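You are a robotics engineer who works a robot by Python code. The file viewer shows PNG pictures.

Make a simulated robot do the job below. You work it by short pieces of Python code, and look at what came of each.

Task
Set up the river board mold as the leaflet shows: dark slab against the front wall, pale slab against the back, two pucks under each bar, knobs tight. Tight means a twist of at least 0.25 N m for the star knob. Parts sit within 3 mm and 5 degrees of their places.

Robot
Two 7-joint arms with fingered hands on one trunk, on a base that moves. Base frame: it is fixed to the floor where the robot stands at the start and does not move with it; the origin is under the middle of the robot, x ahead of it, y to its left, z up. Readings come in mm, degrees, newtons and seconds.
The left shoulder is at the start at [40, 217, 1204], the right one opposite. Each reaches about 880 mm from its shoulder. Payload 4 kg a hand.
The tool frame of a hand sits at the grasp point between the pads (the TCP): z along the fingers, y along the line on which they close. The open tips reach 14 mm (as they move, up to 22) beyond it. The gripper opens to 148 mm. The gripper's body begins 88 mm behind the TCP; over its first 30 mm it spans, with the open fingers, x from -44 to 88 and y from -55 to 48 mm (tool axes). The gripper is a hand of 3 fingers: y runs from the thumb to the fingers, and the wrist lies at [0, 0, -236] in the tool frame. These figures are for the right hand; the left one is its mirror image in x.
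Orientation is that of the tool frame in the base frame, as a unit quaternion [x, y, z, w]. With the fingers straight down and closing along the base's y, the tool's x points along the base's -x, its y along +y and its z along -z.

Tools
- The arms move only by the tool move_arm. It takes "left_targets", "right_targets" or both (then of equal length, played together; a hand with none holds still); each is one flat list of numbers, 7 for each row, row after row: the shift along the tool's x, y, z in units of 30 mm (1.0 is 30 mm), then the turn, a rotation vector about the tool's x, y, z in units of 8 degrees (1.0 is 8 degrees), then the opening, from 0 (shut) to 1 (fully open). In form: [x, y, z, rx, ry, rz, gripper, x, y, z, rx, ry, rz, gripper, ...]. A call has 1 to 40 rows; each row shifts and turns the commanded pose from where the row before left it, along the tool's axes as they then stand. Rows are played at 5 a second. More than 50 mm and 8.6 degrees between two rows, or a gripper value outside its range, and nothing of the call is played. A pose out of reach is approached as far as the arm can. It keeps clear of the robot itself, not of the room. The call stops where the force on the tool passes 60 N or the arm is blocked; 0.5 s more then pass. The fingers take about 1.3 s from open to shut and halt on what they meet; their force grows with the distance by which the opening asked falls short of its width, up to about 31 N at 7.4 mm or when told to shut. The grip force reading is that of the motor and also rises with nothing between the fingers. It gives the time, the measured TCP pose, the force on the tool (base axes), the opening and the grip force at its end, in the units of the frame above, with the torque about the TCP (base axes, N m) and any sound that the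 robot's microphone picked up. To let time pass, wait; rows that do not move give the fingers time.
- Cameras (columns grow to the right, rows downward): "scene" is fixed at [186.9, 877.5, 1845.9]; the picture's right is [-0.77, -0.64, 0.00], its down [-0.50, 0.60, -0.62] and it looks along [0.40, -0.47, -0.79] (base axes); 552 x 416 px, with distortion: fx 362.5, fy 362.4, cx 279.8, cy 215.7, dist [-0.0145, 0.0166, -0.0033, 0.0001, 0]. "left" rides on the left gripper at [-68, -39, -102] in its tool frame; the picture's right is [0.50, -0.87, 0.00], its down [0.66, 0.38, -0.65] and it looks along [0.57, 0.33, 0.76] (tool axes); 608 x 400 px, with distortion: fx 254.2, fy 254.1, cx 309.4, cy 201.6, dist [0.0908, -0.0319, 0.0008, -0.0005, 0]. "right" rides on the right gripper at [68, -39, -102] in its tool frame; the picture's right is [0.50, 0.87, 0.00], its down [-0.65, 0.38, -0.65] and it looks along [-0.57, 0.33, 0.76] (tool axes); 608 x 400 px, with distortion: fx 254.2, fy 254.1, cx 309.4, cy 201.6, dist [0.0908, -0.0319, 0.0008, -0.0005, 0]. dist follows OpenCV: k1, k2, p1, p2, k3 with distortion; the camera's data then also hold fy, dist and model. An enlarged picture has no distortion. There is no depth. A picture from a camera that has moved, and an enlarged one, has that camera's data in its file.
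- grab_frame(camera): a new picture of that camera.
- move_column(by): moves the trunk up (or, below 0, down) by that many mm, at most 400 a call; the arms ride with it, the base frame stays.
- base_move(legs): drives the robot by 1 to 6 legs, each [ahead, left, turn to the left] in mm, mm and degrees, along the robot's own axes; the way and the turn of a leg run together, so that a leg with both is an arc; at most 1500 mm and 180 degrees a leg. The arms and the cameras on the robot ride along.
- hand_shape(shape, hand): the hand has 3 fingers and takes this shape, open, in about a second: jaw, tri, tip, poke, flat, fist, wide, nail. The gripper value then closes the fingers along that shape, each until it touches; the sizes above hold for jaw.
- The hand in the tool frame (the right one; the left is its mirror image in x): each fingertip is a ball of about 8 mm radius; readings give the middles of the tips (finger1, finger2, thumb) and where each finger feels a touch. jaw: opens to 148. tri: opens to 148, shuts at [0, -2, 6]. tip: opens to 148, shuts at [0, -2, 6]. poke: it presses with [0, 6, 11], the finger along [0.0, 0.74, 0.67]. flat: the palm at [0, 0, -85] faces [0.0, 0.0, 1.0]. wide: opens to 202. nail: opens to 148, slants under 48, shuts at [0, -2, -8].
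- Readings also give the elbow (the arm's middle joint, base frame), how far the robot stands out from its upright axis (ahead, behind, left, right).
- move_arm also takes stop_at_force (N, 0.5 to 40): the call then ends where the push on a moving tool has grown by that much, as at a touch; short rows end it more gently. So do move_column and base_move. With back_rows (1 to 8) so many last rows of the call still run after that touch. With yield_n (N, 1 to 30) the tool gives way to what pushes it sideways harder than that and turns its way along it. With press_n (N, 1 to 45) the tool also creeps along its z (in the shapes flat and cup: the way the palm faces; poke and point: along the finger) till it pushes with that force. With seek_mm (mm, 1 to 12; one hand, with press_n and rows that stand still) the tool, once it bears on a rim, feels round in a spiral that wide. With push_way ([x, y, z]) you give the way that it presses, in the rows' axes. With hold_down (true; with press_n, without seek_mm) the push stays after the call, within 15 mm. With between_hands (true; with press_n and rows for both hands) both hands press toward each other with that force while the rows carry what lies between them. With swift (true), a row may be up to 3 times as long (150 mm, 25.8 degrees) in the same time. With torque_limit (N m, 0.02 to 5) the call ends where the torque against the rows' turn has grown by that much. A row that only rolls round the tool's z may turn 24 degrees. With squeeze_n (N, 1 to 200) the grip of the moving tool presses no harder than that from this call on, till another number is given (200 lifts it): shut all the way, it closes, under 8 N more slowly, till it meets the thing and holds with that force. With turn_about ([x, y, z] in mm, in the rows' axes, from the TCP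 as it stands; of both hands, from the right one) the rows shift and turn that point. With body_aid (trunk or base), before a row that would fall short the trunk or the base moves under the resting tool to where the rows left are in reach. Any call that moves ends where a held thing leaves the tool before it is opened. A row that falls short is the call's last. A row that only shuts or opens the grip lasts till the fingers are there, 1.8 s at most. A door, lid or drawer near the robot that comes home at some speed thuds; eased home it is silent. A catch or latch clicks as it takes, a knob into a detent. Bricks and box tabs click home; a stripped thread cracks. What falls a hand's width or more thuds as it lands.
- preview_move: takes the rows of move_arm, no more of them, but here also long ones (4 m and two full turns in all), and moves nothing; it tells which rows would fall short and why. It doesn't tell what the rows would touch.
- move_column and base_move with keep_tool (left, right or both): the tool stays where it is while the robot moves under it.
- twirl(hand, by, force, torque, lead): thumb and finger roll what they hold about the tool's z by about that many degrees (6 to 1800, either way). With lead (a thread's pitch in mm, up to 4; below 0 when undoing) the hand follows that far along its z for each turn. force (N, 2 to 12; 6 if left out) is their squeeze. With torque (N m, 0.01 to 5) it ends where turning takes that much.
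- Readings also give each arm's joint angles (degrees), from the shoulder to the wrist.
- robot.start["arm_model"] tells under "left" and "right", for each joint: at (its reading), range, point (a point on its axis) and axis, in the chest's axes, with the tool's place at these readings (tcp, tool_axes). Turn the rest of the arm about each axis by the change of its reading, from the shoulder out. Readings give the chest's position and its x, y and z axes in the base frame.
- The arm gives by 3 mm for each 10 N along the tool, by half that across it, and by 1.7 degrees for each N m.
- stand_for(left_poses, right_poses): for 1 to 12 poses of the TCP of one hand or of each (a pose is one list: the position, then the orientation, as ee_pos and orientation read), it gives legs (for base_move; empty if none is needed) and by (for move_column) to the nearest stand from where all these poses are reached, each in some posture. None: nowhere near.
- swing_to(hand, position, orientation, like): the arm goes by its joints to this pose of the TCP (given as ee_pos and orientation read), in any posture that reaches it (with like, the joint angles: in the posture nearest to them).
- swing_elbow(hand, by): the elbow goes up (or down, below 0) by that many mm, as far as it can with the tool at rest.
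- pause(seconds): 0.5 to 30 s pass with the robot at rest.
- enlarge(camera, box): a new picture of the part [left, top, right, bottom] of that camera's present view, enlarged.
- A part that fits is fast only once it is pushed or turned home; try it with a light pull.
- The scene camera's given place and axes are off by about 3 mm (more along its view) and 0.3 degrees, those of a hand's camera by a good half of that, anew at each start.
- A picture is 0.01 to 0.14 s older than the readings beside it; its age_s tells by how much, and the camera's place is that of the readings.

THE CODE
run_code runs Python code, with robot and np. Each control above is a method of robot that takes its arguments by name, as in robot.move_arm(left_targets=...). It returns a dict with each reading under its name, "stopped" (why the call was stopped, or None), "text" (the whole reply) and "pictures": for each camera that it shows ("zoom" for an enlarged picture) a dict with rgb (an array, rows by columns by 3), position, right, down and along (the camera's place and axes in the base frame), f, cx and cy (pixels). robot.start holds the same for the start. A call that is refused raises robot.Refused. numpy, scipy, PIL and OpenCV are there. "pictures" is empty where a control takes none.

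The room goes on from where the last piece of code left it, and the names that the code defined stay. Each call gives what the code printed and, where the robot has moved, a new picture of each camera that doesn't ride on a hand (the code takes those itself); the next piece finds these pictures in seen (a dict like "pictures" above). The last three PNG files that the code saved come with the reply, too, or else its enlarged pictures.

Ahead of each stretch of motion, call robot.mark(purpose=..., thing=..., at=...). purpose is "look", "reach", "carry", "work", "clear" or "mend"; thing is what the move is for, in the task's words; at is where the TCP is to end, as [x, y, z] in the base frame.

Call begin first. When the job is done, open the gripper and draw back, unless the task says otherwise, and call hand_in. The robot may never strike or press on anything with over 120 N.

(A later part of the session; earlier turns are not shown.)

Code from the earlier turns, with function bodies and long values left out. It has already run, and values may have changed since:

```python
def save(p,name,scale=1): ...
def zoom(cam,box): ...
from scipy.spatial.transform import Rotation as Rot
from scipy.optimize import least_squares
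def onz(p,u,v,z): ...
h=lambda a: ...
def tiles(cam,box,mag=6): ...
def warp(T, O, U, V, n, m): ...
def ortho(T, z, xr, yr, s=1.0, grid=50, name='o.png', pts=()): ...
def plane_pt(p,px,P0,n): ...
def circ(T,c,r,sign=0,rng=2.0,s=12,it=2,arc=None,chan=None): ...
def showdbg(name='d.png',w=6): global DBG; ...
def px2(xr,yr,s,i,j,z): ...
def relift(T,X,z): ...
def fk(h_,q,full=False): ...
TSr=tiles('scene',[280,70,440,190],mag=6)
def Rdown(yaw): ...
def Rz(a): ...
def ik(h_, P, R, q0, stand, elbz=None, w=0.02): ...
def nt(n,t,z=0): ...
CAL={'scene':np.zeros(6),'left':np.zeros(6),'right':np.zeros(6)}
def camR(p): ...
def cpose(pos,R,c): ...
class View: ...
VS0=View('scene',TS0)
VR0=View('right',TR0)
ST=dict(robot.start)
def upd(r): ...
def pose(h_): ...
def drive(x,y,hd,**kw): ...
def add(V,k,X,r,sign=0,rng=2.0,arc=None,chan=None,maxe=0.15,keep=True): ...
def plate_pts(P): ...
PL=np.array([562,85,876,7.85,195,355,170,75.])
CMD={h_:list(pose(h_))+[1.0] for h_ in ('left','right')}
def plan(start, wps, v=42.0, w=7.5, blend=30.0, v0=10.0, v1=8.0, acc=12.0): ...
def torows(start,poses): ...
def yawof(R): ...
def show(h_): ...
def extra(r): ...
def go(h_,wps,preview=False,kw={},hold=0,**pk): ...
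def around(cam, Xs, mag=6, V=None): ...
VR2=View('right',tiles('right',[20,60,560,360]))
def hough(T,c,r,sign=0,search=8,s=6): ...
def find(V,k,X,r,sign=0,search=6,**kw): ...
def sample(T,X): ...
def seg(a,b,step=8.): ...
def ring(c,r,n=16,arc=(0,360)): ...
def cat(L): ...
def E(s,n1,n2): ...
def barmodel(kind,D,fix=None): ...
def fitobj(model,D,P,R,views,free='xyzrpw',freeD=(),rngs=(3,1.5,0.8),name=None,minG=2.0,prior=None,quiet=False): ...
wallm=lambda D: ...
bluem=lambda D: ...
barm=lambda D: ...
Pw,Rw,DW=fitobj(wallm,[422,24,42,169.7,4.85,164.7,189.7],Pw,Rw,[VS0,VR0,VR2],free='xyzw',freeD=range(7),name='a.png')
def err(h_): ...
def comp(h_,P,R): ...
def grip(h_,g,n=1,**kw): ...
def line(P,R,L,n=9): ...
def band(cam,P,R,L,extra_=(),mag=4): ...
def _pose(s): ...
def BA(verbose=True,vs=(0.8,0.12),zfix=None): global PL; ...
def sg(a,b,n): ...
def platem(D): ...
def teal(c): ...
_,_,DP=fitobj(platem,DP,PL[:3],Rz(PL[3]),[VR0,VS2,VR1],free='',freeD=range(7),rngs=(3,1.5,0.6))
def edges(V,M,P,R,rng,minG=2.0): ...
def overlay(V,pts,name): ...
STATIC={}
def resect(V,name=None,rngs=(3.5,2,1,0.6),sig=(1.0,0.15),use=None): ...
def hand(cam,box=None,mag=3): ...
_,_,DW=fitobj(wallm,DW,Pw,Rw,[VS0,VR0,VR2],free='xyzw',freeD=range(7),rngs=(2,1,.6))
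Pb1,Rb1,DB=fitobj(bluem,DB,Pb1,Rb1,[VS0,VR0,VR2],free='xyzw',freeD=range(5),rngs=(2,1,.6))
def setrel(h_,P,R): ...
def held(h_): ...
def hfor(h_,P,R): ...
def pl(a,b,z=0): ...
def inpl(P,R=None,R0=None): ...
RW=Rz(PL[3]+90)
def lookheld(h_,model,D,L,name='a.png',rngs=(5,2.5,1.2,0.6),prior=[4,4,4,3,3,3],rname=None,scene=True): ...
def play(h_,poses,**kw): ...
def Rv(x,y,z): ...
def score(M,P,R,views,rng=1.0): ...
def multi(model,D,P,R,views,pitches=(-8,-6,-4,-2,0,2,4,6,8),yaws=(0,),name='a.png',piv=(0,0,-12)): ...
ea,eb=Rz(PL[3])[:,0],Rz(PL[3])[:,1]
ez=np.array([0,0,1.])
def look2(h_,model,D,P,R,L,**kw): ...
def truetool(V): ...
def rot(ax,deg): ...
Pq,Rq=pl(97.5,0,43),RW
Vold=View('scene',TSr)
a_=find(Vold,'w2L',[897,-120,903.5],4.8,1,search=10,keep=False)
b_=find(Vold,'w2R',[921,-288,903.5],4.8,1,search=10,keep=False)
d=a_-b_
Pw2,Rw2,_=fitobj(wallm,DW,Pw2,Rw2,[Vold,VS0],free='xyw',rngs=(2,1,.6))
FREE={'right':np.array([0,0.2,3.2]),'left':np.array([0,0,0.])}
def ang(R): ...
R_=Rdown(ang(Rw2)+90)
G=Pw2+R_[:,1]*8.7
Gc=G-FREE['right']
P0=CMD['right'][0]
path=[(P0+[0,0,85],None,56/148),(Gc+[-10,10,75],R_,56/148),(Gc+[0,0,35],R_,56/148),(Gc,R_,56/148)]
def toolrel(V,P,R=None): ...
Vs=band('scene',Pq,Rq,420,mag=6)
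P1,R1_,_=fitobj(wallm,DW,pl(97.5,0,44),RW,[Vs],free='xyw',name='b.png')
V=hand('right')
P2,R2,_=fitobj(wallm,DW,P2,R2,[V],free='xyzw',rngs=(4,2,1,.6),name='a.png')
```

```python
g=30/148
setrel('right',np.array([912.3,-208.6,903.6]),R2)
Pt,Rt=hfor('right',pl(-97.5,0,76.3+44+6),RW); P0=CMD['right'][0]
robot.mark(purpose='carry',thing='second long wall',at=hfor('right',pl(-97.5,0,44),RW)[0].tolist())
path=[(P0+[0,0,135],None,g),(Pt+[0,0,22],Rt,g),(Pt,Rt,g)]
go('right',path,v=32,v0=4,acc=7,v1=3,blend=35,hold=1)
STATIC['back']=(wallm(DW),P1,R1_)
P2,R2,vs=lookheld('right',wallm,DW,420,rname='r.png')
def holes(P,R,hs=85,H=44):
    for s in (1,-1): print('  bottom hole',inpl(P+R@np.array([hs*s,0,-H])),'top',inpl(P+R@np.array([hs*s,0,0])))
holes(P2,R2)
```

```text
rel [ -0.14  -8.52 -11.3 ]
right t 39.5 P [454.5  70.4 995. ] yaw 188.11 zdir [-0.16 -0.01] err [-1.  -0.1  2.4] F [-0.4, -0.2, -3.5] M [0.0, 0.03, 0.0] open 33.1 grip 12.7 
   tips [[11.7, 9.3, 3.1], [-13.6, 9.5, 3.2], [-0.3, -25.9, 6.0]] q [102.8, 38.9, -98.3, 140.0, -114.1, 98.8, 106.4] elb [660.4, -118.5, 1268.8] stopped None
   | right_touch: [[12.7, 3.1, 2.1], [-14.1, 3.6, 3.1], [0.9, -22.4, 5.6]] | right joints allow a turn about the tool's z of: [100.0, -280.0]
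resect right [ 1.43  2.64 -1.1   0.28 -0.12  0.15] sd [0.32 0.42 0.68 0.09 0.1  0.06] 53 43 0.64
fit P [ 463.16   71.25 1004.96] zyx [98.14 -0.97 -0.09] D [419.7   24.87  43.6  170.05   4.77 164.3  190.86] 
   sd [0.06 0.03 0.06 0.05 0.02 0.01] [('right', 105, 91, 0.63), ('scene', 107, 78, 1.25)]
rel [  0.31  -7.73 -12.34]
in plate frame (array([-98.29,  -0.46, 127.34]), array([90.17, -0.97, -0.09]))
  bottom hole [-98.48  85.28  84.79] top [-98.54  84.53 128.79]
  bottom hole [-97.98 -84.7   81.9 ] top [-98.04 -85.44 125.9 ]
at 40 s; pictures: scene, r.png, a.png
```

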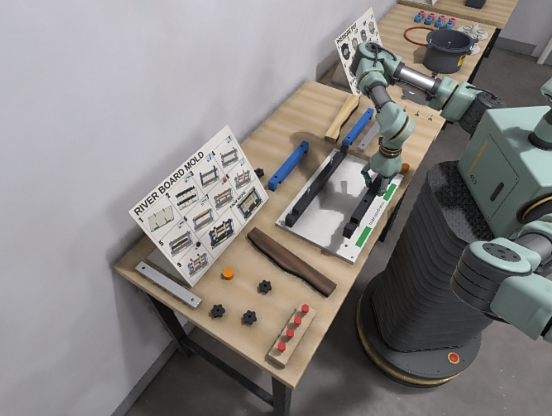

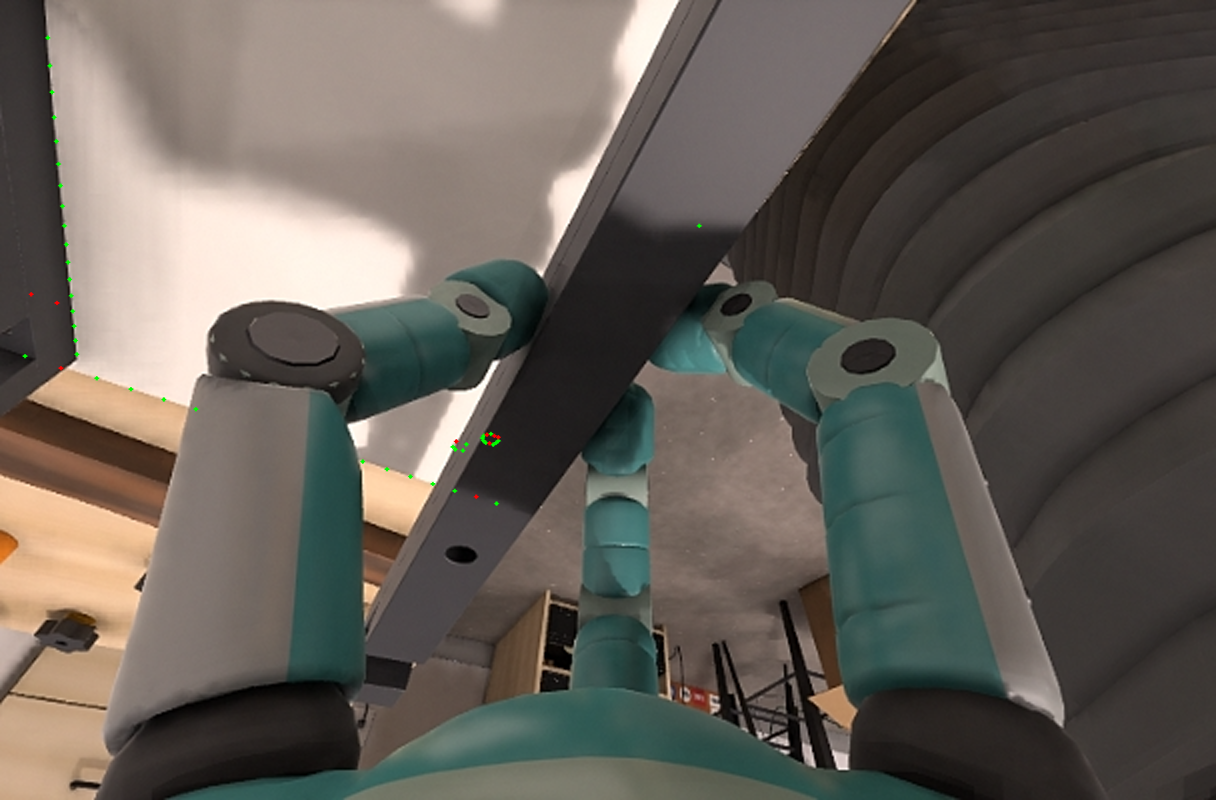

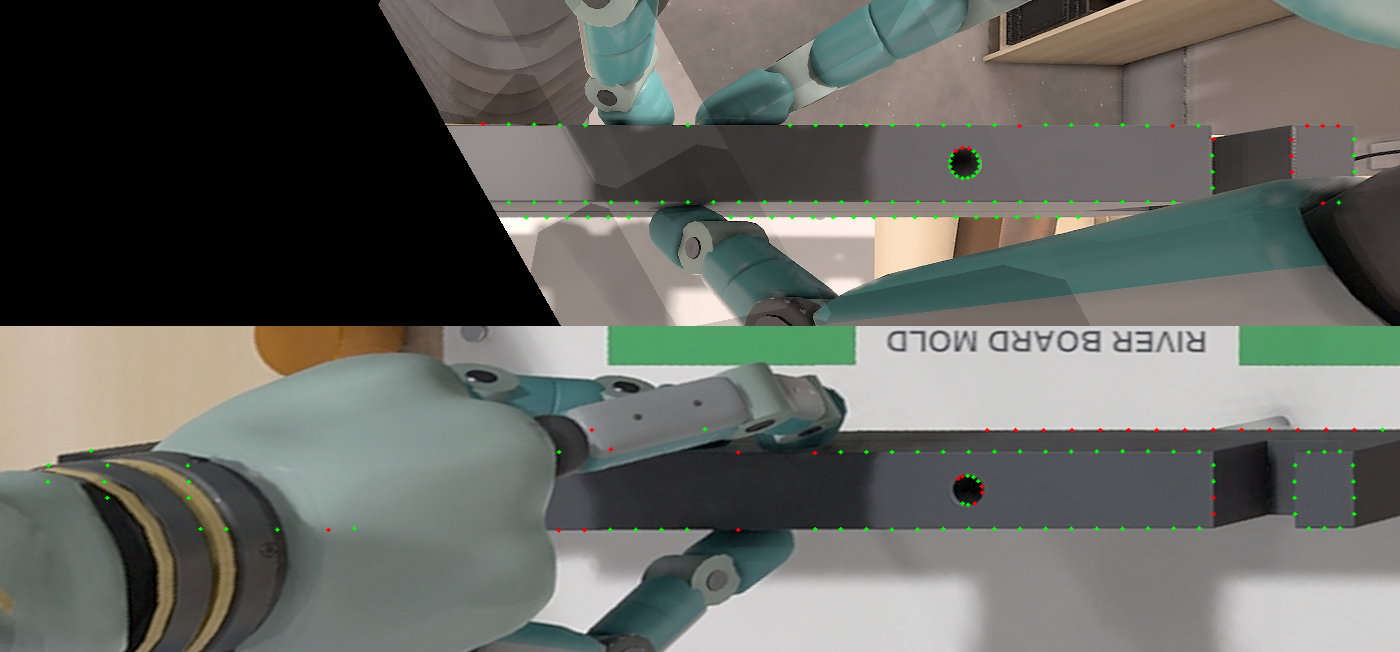

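```python
def capsules(h_):
    P,R=pose(h_); C=[(P-R[:,2]*135,P-R[:,2]*250,62.),(P-R[:,2]*236,np.array(ST[h_+'_elbow'],float),65.)]; Fg=[]
    for t in ST[h_+'_fingertips']:
        t=np.array(t,float); 
    tips=np.array(ST[h_+'_fingertips'],float); sx=1 if h_=='right' else -1
    for t,u_ in zip(tips,([.866*sx,.5,0],[-.866*sx,.5,0],[0,-1,0])):
        u_=np.array(u_); r_=t@u_; pip=u_*(42+0.5*r_ if r_<40 else 50+0.3*r_)+[0,0,-42]; b=u_*36+[0,0,-88]
        Fg+=[(P+R@t,P+R@pip,12.),(P+R@pip,P+R@b,13.)]
    return C,Fg
def tagview(V):
    V.occ=[]
    for h_ in ('left','right'):
        C,Fg=capsules(h_); V.occ+=Fg+(C if V.cam!=h_ else [(pose(h_)[0]-pose(h_)[1][:,2]*122,pose(h_)[0]-pose(h_)[1][:,2]*123,48.)])
    return V
def hidden(c,X,caps,boxes):
    out=np.zeros(len(X),bool); d=X-c; L=np.linalg.norm(d,axis=1); u_=d/L[:,None]
    for a,b,r_ in caps:
        for t in np.linspace(0,1,max(2,int(np.linalg.norm(b-a)/r_*3))):
            q=a+t*(b-a)-c; s=u_@q; out|=(s>0)&(s<L)&(np.linalg.norm(q-s[:,None]*u_,axis=1)<r_)
    for P,R,lo,hi in boxes:
        o=R.T@(c-P); dd=d@R; dd=np.where(np.abs(dd)<1e-9,1e-9,dd); t1=(np.array(lo)-o)/dd; t2=(np.array(hi)-o)/dd
        tn=np.minimum(t1,t2).max(1); tf=np.maximum(t1,t2).min(1); out|=(tn<tf)&(tf>0)&(tn*L<L-2.5)
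    return out
class Obj:
    def __init__(s,model,D,P,R,free='',freeD=(),prior=(4,4,4,3,3,3),box=True):
        s.model=model;s.D=np.array(D,float);s.P=np.array(P,float);s.R=R;s.free=free;s.freeD=list(freeD);s.prior=np.array(prior,float);s.box=box
    def boxes(s,m=0.):
        if not s.box: return []
        L,W,H=s.D[:3]; return [(s.P,s.R,[-L/2-m,-W/2-m,-H-m],[L/2+m,W/2+m,m])]
def joint(objs,views,rngs=(3,1.5,0.8,0.6),sig=(0.7,0.1),names=(),quiet=False,minG=2.0):
    # objs: dict; hand views get their own small pose error
    O=list(objs.values()); hv=[V for V in views if V.cam!='scene' and not getattr(V,'fixed',False)]; start=[(o.P.copy(),o.R.copy()) for o in O]
    for rng in rngs:
        ob=[]
        for V in views:
            pos,Rc=V.pose()
            for k,o in enumerate(O):
                M=o.model(o.D); i,Xw,Y,m,dist=edges(V,M,o.P,o.R,rng*(1 if V.cam=='scene' else 0.8),minG)
                if not len(i): continue
                ok=~hidden(pos,Xw,getattr(V,'occ',[]),[b for o2 in O if o2 is not o for b in o2.boxes(0.8)])
                if not ok.any(): continue
                ob.append((V,k,i[ok],(Y[ok]-pos)@Rc,m[ok]@Rc,(0.15 if V.cam=='scene' else 0.06+dist[ok]*0.0002),M[5][i[ok]] if len(M)>5 else 0,Y[ok]))
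        def unpack(x):
            out=[];j=0
            for o in O:
                q=np.zeros(6); idx=['xyzrpw'.index(c) for c in o.free]; q[idx]=x[j:j+len(idx)]; j+=len(idx); d=o.D.copy(); d[o.freeD]+=x[j:j+len(o.freeD)]; j+=len(o.freeD)
                out.append((o.P+o.R@q[:3],o.R@Rv(*q[3:]),d))
            return out,x[j:].reshape(-1,6)
        X0=[o.model(o.D)[0] for o in O]
        def f(x,det=False):
            op,ve=unpack(x); XW=[(o.model(d)[0] if o.freeD else X)@r.T+p for o,X,(p,r,d) in zip(O,X0,op)]; out=[]
            cp={id(V):cpose(V.pos,V.R,CAL[V.cam]+(ve[hv.index(V)] if V in hv else V.err)) for V in views}
            for V,k,i,Yc,mc,sg_,off,_ in ob:
                p,r=cp[id(V)]; out.append(((((XW[k][i]-p)@r-Yc)*mc).sum(1)+off)/sg_)
            if det: return out
            e=np.concatenate(out); c=max(1.5,rng*2); e=np.sign(e)*c*np.sqrt(np.log1p((e/c)**2))
            pr=[np.concatenate([r0.T@(p-p0),np.degrees(Rot.from_matrix(r0.T@r).as_rotvec())])/o.prior*2 for o,(p0,r0),(p,r,d) in zip(O,start,op) if o.free]
            return np.concatenate([e]+pr+[(ve/np.array([sig[0]]*3+[sig[1]]*3)).ravel()*2,x*0.01])
        n=sum(len(o.free)+len(o.freeD) for o in O); x0=np.concatenate([np.zeros(n)]+[V.err for V in hv])
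        s=least_squares(f,x0,x_scale='jac',max_nfev=30); det=f(s.x,True); op,ve=unpack(s.x)
        for o,(p,r,d) in zip(O,op): o.P,o.R,o.D=p,r,d
        for V,e in zip(hv,ve): V.err=e
    sd=2*np.sqrt(np.diag(np.linalg.pinv(s.jac.T@s.jac))); j=0; K=list(objs)
    if not quiet:
        for k,o in objs.items():
            n=len(o.free)+len(o.freeD)
            if n: print(k,*inpl(o.P,o.R),o.D[o.freeD].round(2) if o.freeD else '','sd',sd[j:j+n].round(2)); j+=n
        print('  view err',[V.err.round(2).tolist() for V in hv],[(V.cam[0],K[k],len(e),int((abs(e)<2).sum())) for (V,k,*_),e in zip(ob,det)])
    for V,nm in zip(views,names):
        if not nm: continue
        pts=[]
        for (W,k,i,Yc,*_),e in zip(ob,det):
            if W is V: pos,Rc=V.pose(); Y=Yc@Rc.T+pos; pts+=[(Y[abs(e)<2],(0,255,0)),(Y[abs(e)>=2],(255,0,0))]
        if V.cam=='scene':
            z=zoom('scene',[262,135,412,270]); W=View('scene',[z]); W.full=z; overlay(W,pts,nm)
        else: overlay(V,pts,nm)
    return s
def sceneview(): return tagview(View('scene',tiles('scene',[268,138,410,268],6)))
SC={'plate':Obj(platem,DP,PL[:3],Rz(PL[3]),box=False)}
SC['back']=Obj(wallm,DW,P1,R1_,'xyzrw',freeD=[2]); SC['front']=Obj(wallm,DW,P2,R2,'xyzrpw')
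V=tagview(vs[0]); V.err=np.zeros(6); Vs=sceneview()
joint(SC,[V,Vs],names=('r.png','s.png')); holes(SC['front'].P,SC['front'].R)
```

```text
back [98.37 -0.63 42.15] [89.68 -0.    0.78] [41.23] sd [0.38 0.18 0.43 0.33 0.01 0.54]
front [-97.52  -0.73 125.5 ] [90.32 -1.32 -0.34]  sd [0.17 0.1  0.29 0.08 0.09 0.04]
  view err [[0.99, 0.43, -0.64, 0.04, -0.15, -0.08]] [('r', 'plate', 6, 6), ('r', 'back', 17, 17), ('r', 'front', 75, 66), ('s', 'plate', 120, 117), ('s', 'back', 177, 155), ('s', 'front', 98, 96)]
  bottom hole [-97.73  85.25  83.47] top [-97.99  84.24 127.45]
  bottom hole [-96.79 -84.7   79.56] top [-97.05 -85.71 123.55]
at 40 s; pictures: r.png, s.png
```

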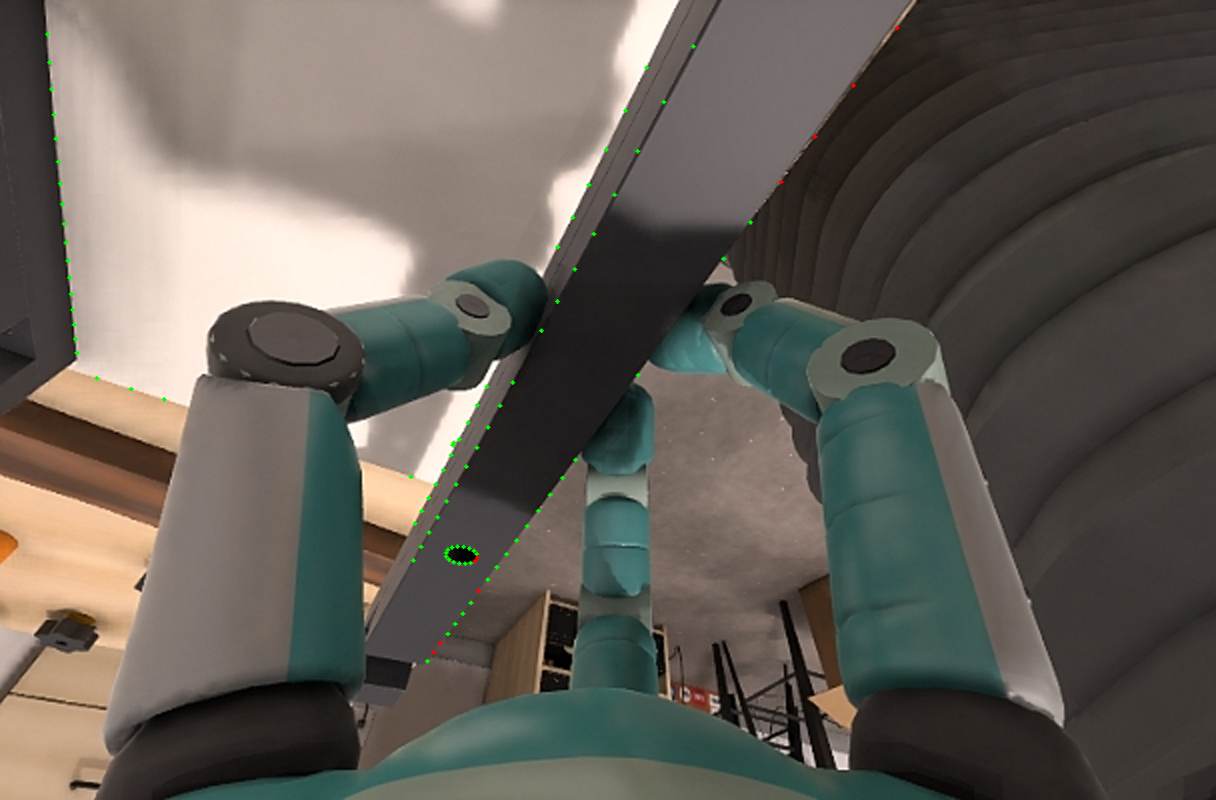

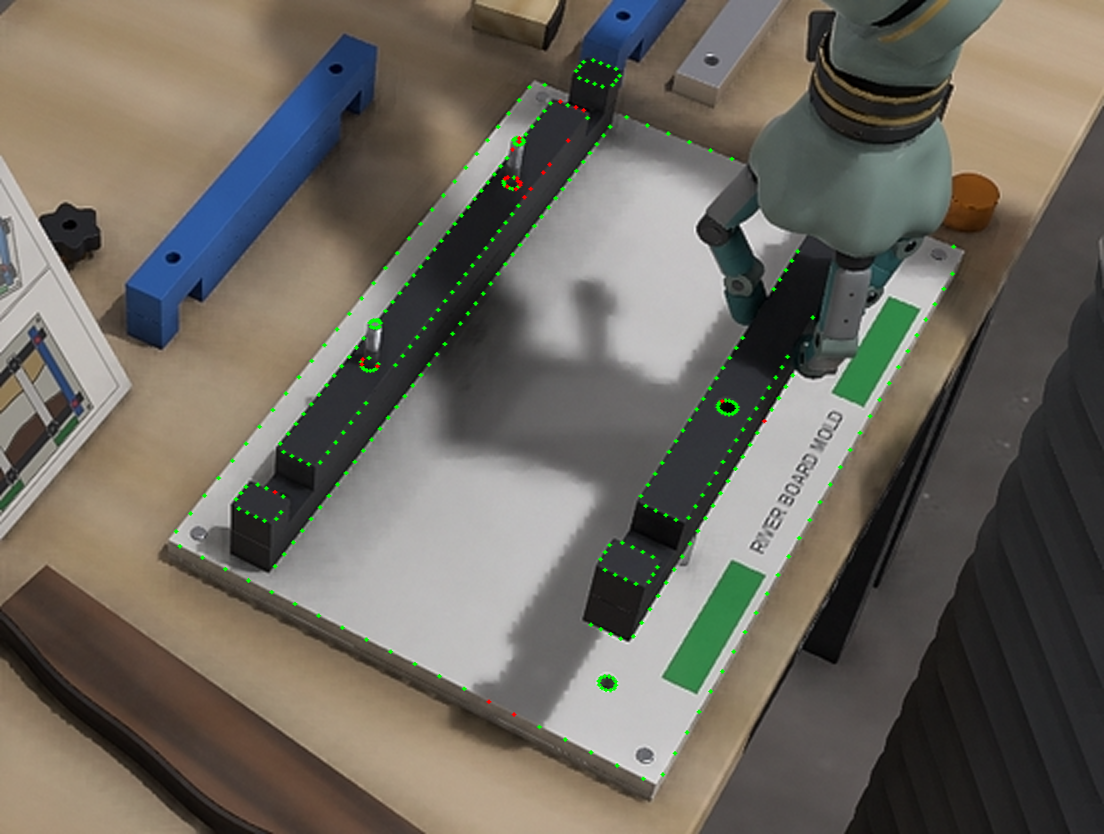

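```python
def wallm(D):
    L,W,H,hs,hr,n0,n1=D[:7]; up=[0,0,1];dn=[0,0,-1]; o=[]
    for s in (-1,1):
        o.append(E(sg([-n0,s*W/2,0],[n0,s*W/2,0],36),up,[0,s,0])); o.append(E(sg([-L/2,s*W/2,-H],[L/2,s*W/2,-H],36),dn,[0,s,0]))
        o.append(E(sg([s*n0,-W/2+2,0],[s*n0,W/2-2,0],6),up,[s,0,0])); o.append(E(sg([s*n1,-W/2+2,0],[s*n1,W/2-2,0],6),up,[-s,0,0]))
        for e in (-1,1):
            o.append(E(sg([e*(n1+2),s*W/2,0],[e*(L/2-2),s*W/2,0],3),up,[0,s,0])); o.append(E(sg([e*L/2,s*W/2,-3],[e*L/2,s*W/2,-H+3],6),[e,0,0],[0,s,0]))
        o.append(E(sg([s*L/2,-W/2+2,0],[s*L/2,W/2-2,0],6),up,[s,0,0])); o.append(E(sg([s*L/2,-W/2+2,-H],[s*L/2,W/2-2,-H],8),dn,[s,0,0]))
        if hr>0: o.append(E(ring([s*hs/2,0,0],hr),up,up))
    return cat(o)
def seated(model):
    def m(D):
        M=model(D); M[0]=M[0]+[0,0,D[2]]; return M
    return m
D0=DW.copy(); D0[4]=0; D0[2]=43
o=Obj(seated(wallm),D0,pl(98,0,0),Rz(PL[3]+89.68),'xyw',freeD=[0,1,2,5,6],box=False)
joint({'back':o},[Vs],rngs=(2,1,.6))
D1=DW.copy(); D1[2]=43
fr=Obj(wallm,D1,SC['front'].P,SC['front'].R,'xyzrpw',freeD=[2])
o.free='';o.freeD=[]
joint({'plate':SC['plate'],'back':o,'front':fr},[V,Vs],rngs=(2,1,.6)); holes(fr.P,fr.R,H=fr.D[2])
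o2=Obj(wallm,D1,Pw,Rw,'xyzw',freeD=range(7),prior=[5]*6)
for W in (VR0,VR2): W.fixed=True
joint({'w1':o2},[VS0,VR0,VR2],rngs=(2,1,.6))
```

```text
back [97.98  0.41  0.  ] [89.68  0.    0.  ] [419.41  24.47  43.37 164.35 190.37] sd [0.16 0.06 0.01 0.25 0.08 0.19 0.14 0.15]
  view err [] [('s', 'back', 178, 154)]
front [-97.49  -0.84 125.4 ] [90.33 -1.26 -0.31] [43.09] sd [0.17 0.09 0.29 0.08 0.09 0.03 0.2 ]
  view err [[1.0, 0.14, -0.57, -0.01, -0.12, -0.04]] [('r', 'plate', 9, 6), ('r', 'back', 23, 23), ('r', 'front', 68, 61), ('s', 'plate', 128, 124), ('s', 'back', 173, 157), ('s', 'front', 113, 107)]
  bottom hole [-97.76  85.09  84.2 ] top [-97.98  84.14 127.27]
  bottom hole [-96.77 -84.87  80.45] top [-97.   -85.82 123.52]
w1 [191.64 -29.65  25.92] [91.37  0.    0.  ] [419.5   24.81  43.18 169.99   4.74 164.33 190.59] sd [0.04 0.02 0.04 0.01 0.13 0.04 0.09 0.14 0.05 0.08 0.11]
  view err [] [('s', 'w1', 203, 178), ('r', 'w1', 198, 196), ('r', 'w1', 108, 105)]
at 40 s; pictures: none, as the robot has not moved
```

```python
DW[2]=43.1; HW=43.1; DWs=DW.copy(); DWs[4]=0
SC['back']=Obj(wallm,DWs,o.P+[0,0,HW],o.R)
setrel('right',fr.P,fr.R)
Pa,Rt=hfor('right',pl(-97.5,0,76.3+HW+3),RW); Pb_,_=hfor('right',pl(-97.5,0,62.5+HW),RW)
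poses=[[Pa,Rt,g]]+plan([Pa,Rt,g],[(Pb_,Rt,g)],v=4,v0=1.5,acc=1,v1=2)
r=play('right',poses+[poses[-1]],stop_at_force=6)
def lookin(h_,key,model,D,names=('r.png',None),rngs=(3,1.5,0.8,0.6),prior=(2,2,2,1.5,1.5,1.5),sig=(0.7,0.1)):
    P,R=held(h_); V=tagview(hand(h_)); Vs=sceneview(); o=Obj(model,D,P,R,'xyzrpw',prior=prior)
    joint(dict({k:v for k,v in SC.items() if k!=key},**{key:o}),[V,Vs],rngs=rngs,names=names,sig=sig); p,r=truetool(V) if h_=='right' else (V.cmd[0],0)
    print('  true-cmd',(p-V.cmd[0]).round(2)); return o,V,Vs
fr,V,Vs=lookin('right','front',wallm,DW); holes(fr.P,fr.R,H=HW)
```

```text
rel [  0.7   -8.53 -10.4 ]
right t 41.5 P [456.3  69.  976.4] yaw 187.7 zdir [-0.16 -1.23] err [ 1.  -2.1  3.5] F [-0.3, 0.4, -2.7] M [0.0, 0.08, -0.03] open 33.1 grip 13.4 
   tips [[11.7, 9.3, 3.1], [-13.6, 9.5, 3.2], [0.0, -26.0, 5.9]] q [100.5, 38.4, -100.3, 139.3, -116.7, 98.4, 107.0] elb [658.0, -111.0, 1251.1] stopped None
   | right_touch: [[12.9, 2.5, 3.2], [-13.3, 2.7, 3.2], [0.3, -22.1, 6.5]] | right joints allow a turn about the tool's z of: [100.0, -290.0]
front [-96.22  -1.25 105.83] [89.99 -0.28  0.44]  sd [0.19 0.1  0.32 0.08 0.08 0.04]
  view err [[1.27, 0.02, 0.02, -0.1, 0.0, -0.01]] [('r', 'plate', 3, 0), ('r', 'back', 16, 16), ('r', 'front', 68, 65), ('s', 'plate', 119, 117), ('s', 'back', 165, 146), ('s', 'front', 112, 108)]
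  true-cmd [-1.01  0.35  3.95]
  bottom hole [-96.54  83.95  63.14] top [-96.21  83.74 106.24]
  bottom hole [-96.56 -86.05  62.32] top [-96.23 -86.25 105.42]
at 42 s; pictures: scene, r.png
```

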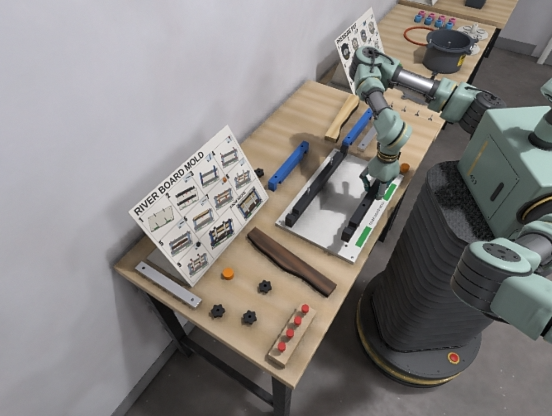

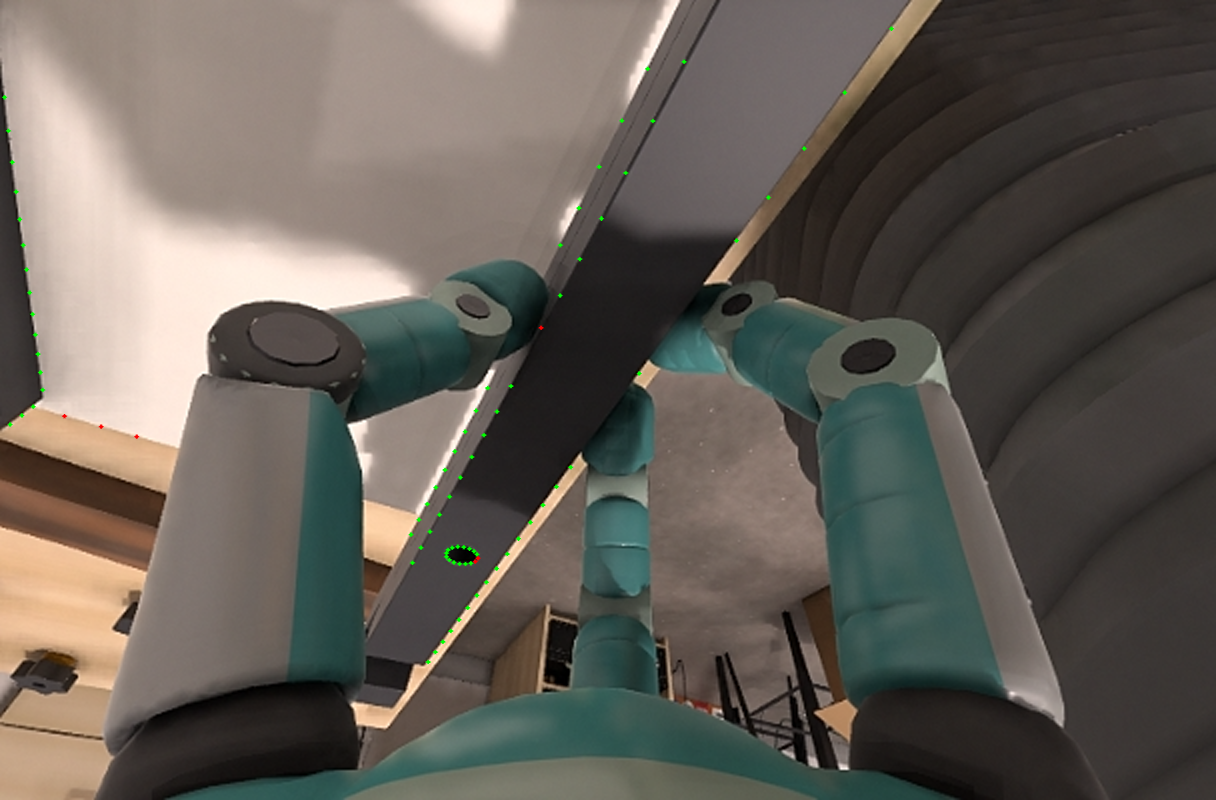

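```python
setrel('right',fr.P+0.35*eb+0.35*ez,fr.R)
Pa,Rt=hfor('right',pl(-97.6,0,62.5+HW),RW); Pb_,_=hfor('right',pl(-97.6,0,HW-2),RW)
poses=[[Pa,Rt,g]]+plan([Pa,Rt,g],[(Pb_,Rt,g)],v=5,v0=1.5,acc=1,v1=2)
r=play('right',poses,stop_at_force=6); print(Pb_)
if r['stopped']: CMD['right'][0][2]-=2.5
fr,V,Vs=lookin('right','front',wallm,DWs); holes(fr.P,fr.R,H=HW)
```

```text
rel [  1.61  -9.81 -10.96]
right t 45.7 P [453.6  72.  914.3] yaw 187.71 zdir [ 0.51 -1.51] err [-0.3  0.2  0. ] F [0.4, -0.2, -2.2] M [-0.03, 0.01, -0.02] open 33.2 grip 13.0 
   tips [[11.7, 9.3, 3.1], [-13.6, 9.5, 3.2], [0.0, -26.0, 5.9]] q [92.6, 36.6, -106.0, 138.2, -127.7, 95.8, 110.4] elb [663.4, -98.8, 1207.9] stopped stopped in row 17 (right hand): the force on the tool changed by as much as was asked; the commanded pose now lies on the row's line, as far along as the tool got
   | right_touch: [[12.7, 2.5, 2.8], [-13.5, 3.4, 3.3], [0.4, -21.9, 6.2]] | right joints allow a turn about the tool's z of: [100.0, -300.0] | stopped in row 17 (right hand): the force on the tool changed by as much as was asked; the commanded pose now lies on the row's line, as far along as the tool got
[453.90930817  71.7726308  907.68937905]
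front [-97.53   0.6   43.71] [89.97 -0.09  0.01]  sd [0.19 0.07 0.2  0.09 0.1  0.03]
  view err [[-0.66, 0.82, 0.77, -0.01, -0.08, 0.03]] [('r', 'plate', 37, 37), ('r', 'front', 48, 43), ('s', 'plate', 112, 112), ('s', 'back', 160, 140), ('s', 'front', 92, 81)]
  true-cmd [-1.22  1.62  2.79]
  bottom hole [-97.49  85.67   0.74] top [-97.48  85.6   43.84]
  bottom hole [-97.59 -84.33   0.48] top [-97.58 -84.4   43.58]
at 46 s; pictures: scene, r.png
```

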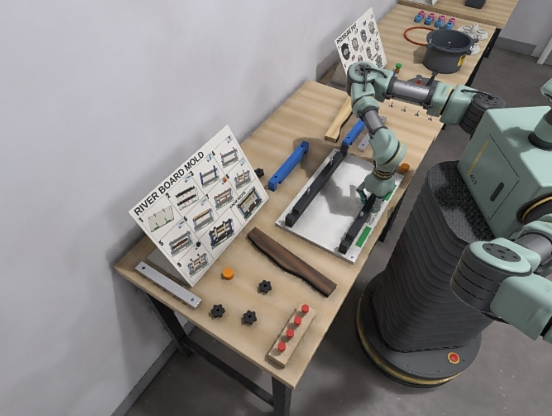

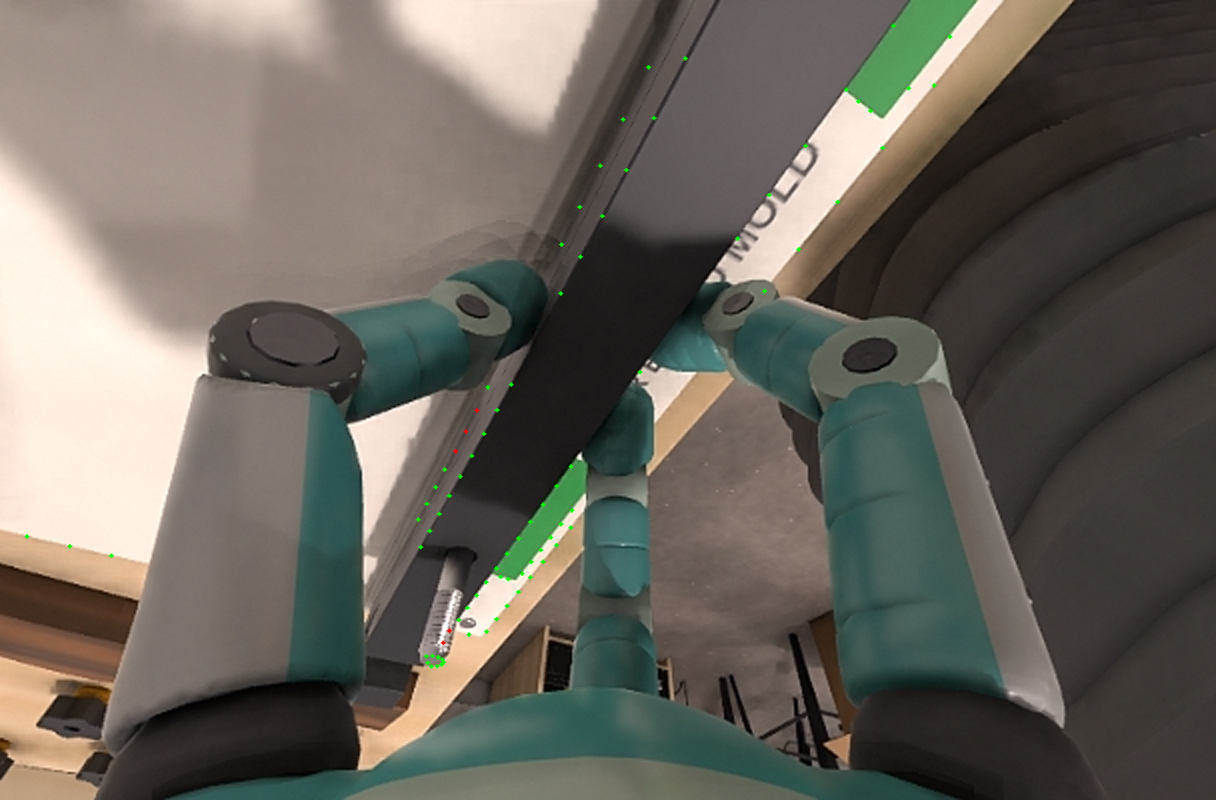

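```python
SC['front']=Obj(wallm,DWs,fr.P,fr.R)
R_=Rdown(ang(Rb1)+90); G=Pb1+R_[:,1]*8.5; G[2]=903.5-14+6; Gc=G-FREE['right']-np.array([-0.5,0.5,0])
P0=CMD['right'][0]; go_=56/148
robot.mark(purpose='clear',thing='second long wall',at=(P0+[0,0,85]).tolist())
grip('right',go_)
robot.mark(purpose='reach',thing='blue end wall',at=G.tolist())
go('right',[(P0+[0,0,85],None,go_),(Gc+[-5,0,100],R_,go_),(Gc,R_,go_)],blend=40,v1=5,acc=10)
V=tagview(hand('right')); Vs=tagview(View('scene',tiles('scene',[255,125,410,268],6)))
def bluem(D):
    L,W,H,hs,hr,n0,n1=D[:7]; up=[0,0,1];dn=[0,0,-1]; o=[]
    for s in (-1,1):
        o.append(E(sg([-L/2,s*W/2,0],[L/2,s*W/2,0],32),up,[0,s,0])); o.append(E(sg([-n0,s*W/2,-H],[n0,s*W/2,-H],22),dn,[0,s,0]))
        for e in (-1,1):
            o.append(E(sg([e*(n1+2),s*W/2,-H],[e*(L/2-2),s*W/2,-H],3),dn,[0,s,0])); o.append(E(sg([e*L/2,s*W/2,-3],[e*L/2,s*W/2,-H+3],6),[e,0,0],[0,s,0]))
            for n_ in (n0,n1): o.append(E(sg([e*n_,s*W/2,-H/2-2],[e*n_,s*W/2,-H+2],4),[0,s,0],[0,s,0]))
        o.append(E(sg([s*L/2,-W/2+2,0],[s*L/2,W/2-2,0],6),up,[s,0,0])); o.append(E(sg([s*L/2,-W/2+2,-H],[s*L/2,W/2-2,-H],6),dn,[s,0,0]))
        if hr>0: o.append(E(ring([s*hs/2,0,0],hr),up,up))
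    return cat(o)
DB[5:7]=[84.35,110.65]; DB[2]=43.1
b1=Obj(bluem,DB,Pb1,Rb1,'xyw',freeD=[0,1,2,5,6])
for k in('front','back'):
    SC[k].free='xyw'; SC[k].R=Rz(ang(SC[k].R)); SC[k].P[2]=PL[2]+43.4; SC[k].D[2]=43.4
joint(dict(SC,b1=b1),[V,Vs],names=('r.png','s.png')); print(toolrel(V,b1.P),truetool(V)[0]-CMD['right'][0])
```

```text
right t 46.9 P [454.3  72.1 913.2] yaw 187.71 zdir [ 0.5  -1.35] err [0.4 0.3 1.4] F [0.2, -0.1, 0.1] M [-0.03, 0.03, 0.01] open 55.9 grip 0.0 
   tips [[29.4, 16.5, 5.8], [-30.7, 17.7, 4.9], [-0.2, -35.7, 5.7]] q [92.6, 36.4, -106.0, 138.1, -127.7, 95.9, 110.4] elb [662.5, -95.0, 1209.7] stopped None
   | left_mean force: [-0.02, -0.26, 0.18] | right_mean force: [0.18, 0.0, -0.42] | right joints allow a turn about the tool's z of: [100.0, -300.0]
right t 50.9 P [799.6  78.7 892.8] yaw 188.19 zdir [-0.17  0.15] err [-0.2 -1.4  0.5] F [-0.2, 0.4, -0.1] M [0.0, 0.0, 0.0] open 56.9 grip 0.1 
   tips [[30.7, 19.7, 5.8], [-31.2, 18.6, 5.8], [-0.2, -35.7, 5.7]] q [92.2, 46.6, -108.9, 71.2, -108.5, 87.9, 34.3] elb [672.0, -162.5, 1205.4] stopped None
   | right_touch: [[31.9, 11.2, 5.8], -, -] | right joints allow a turn about the tool's z of: [140.0, -200.0]
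back [98.19  0.26 43.4 ] [89.72  0.    0.  ]  sd [0.07 0.04 0.02]
front [-97.47   0.17  43.4 ] [89.96  0.    0.  ]  sd [0.07 0.03 0.01]
b1 [244.42 -37.44  25.85] [90.44  0.    0.  ] [313.78  24.99  46.8   49.44 110.65] sd [  0.22   0.14   0.08   0.57   0.15   0.44   0.55 200.  ]
  view err [[0.15, 1.12, -0.03, 0.07, -0.17, -0.07]] [('r', 'plate', 10, 10), ('r', 'back', 3, 0), ('r', 'front', 6, 6), ('r', 'b1', 27, 17), ('s', 'plate', 132, 130), ('s', 'back', 171, 107), ('s', 'front', 173, 160), ('s', 'b1', 27, 15)]
[ 0.92 -8.28 -8.32] [-0.35178947  1.75817109  2.80696455]
at 51 s; pictures: scene, r.png, s.png
```

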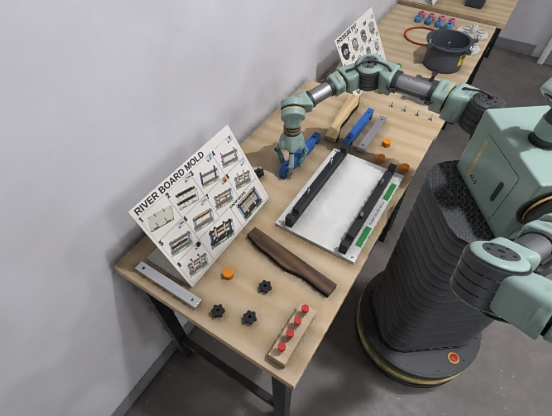

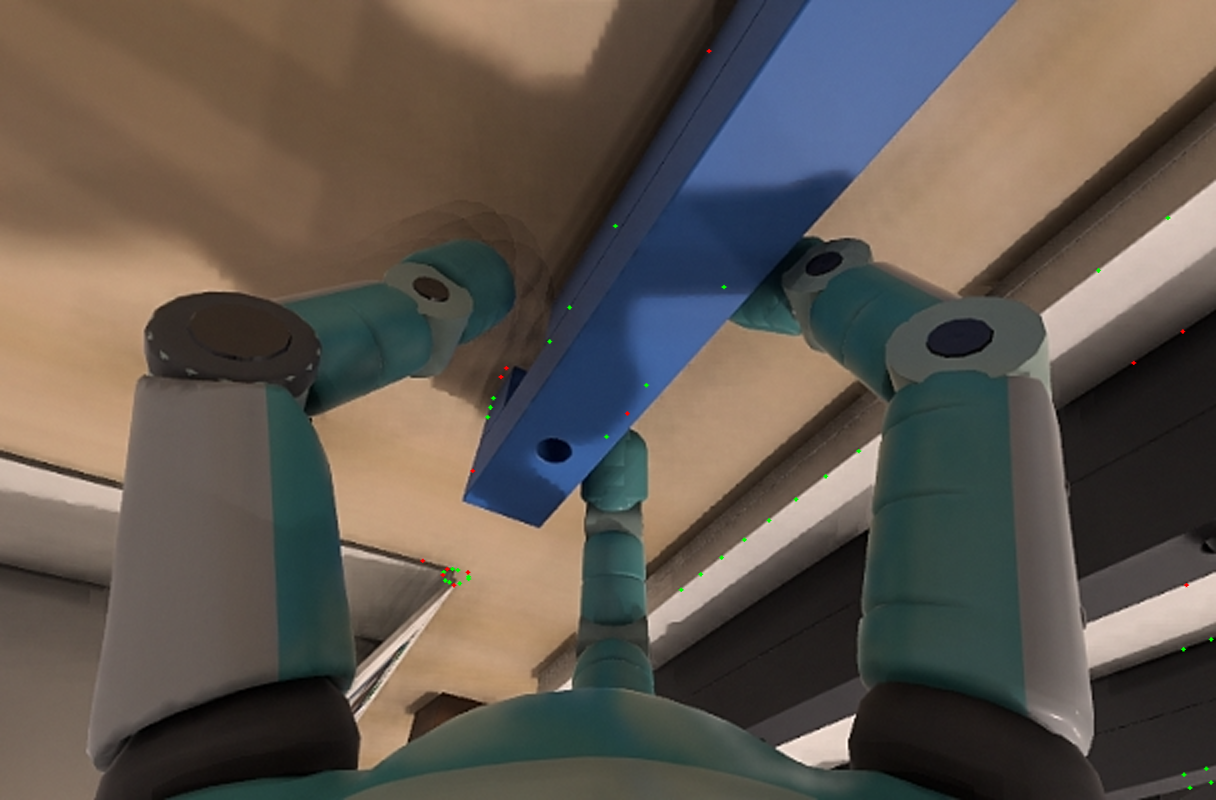

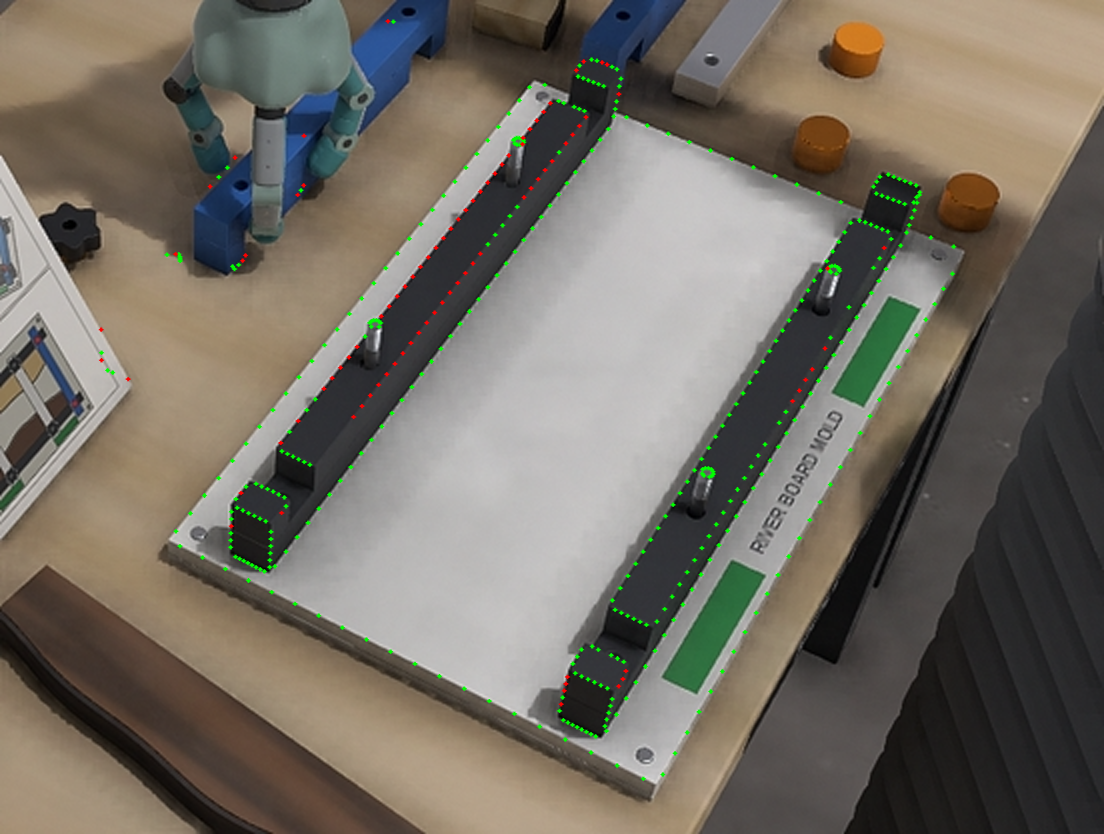

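```python
print(r['text'][-300:])
pc=View('right',[V.full]); pc.err=V.err
X=onz(pc.T[0],*h((554,450)),903.5); a_=find(V,'x',X,4.5,1,keep=False)
zs_=zoom('scene',[262,110,350,190]); save(zs_,'s.png',2)
Vs2=tagview(View('scene',tiles('scene',[255,115,345,190],6)))
b_=find(Vs2,'y',a_+Rz(91)[:,0]*-195,4.5,1,search=25,keep=False); DBG=[]
d=a_-b_; print(np.linalg.norm(d))
b1=Obj(bluem,DB,(a_+b_)/2,Rz(np.degrees(np.arctan2(d[1],d[0]))),'xyw',freeD=[0,1,2,5,6])
V.fixed=True
joint(dict(b1=b1),[V,Vs2],names=('r.png',)); print(b1.P,ang(b1.R),toolrel(V,b1.P))
VS3=tagview(View('scene',tiles('scene',[120,80,440,370],4)))
ortho(VS3.T,880,(330,1030),(-480,780),1.1,name='o.png');
```

```text
, 480.0]
chest position: [125.9, -50.7, 1202.8]
chest axes: [[0.7079, 0.7063, -0.004], [-0.7063, 0.7079, -0.0009], [0.0022, 0.0034, 1.0]]
stopped in row 17 (right hand): the force on the tool changed by as much as was asked; the commanded pose now lies on the row's line, as far along as the tool got
right x [800.76 107.61 903.5 ] r 4.67 e 0.054 
scene y [820.3  -88.17 903.5 ] r 4.53 e 0.07 
196.75474025886658
b1 [ 237.32 -110.23   25.88] [87.64  0.    0.  ] [259.21  24.95  43.22  85.42 110.94] sd [0.07 0.03 0.03 0.2  0.07 0.15 0.32 0.28]
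  view err [] [('r', 'b1', 71, 50), ('s', 'b1', 122, 108)]
[810.7528857    9.06508109 903.5       ] 95.61098487460752 [73.69 -0.95 -8.39]
at 51 s; pictures: s.png, r.png, o.png
```

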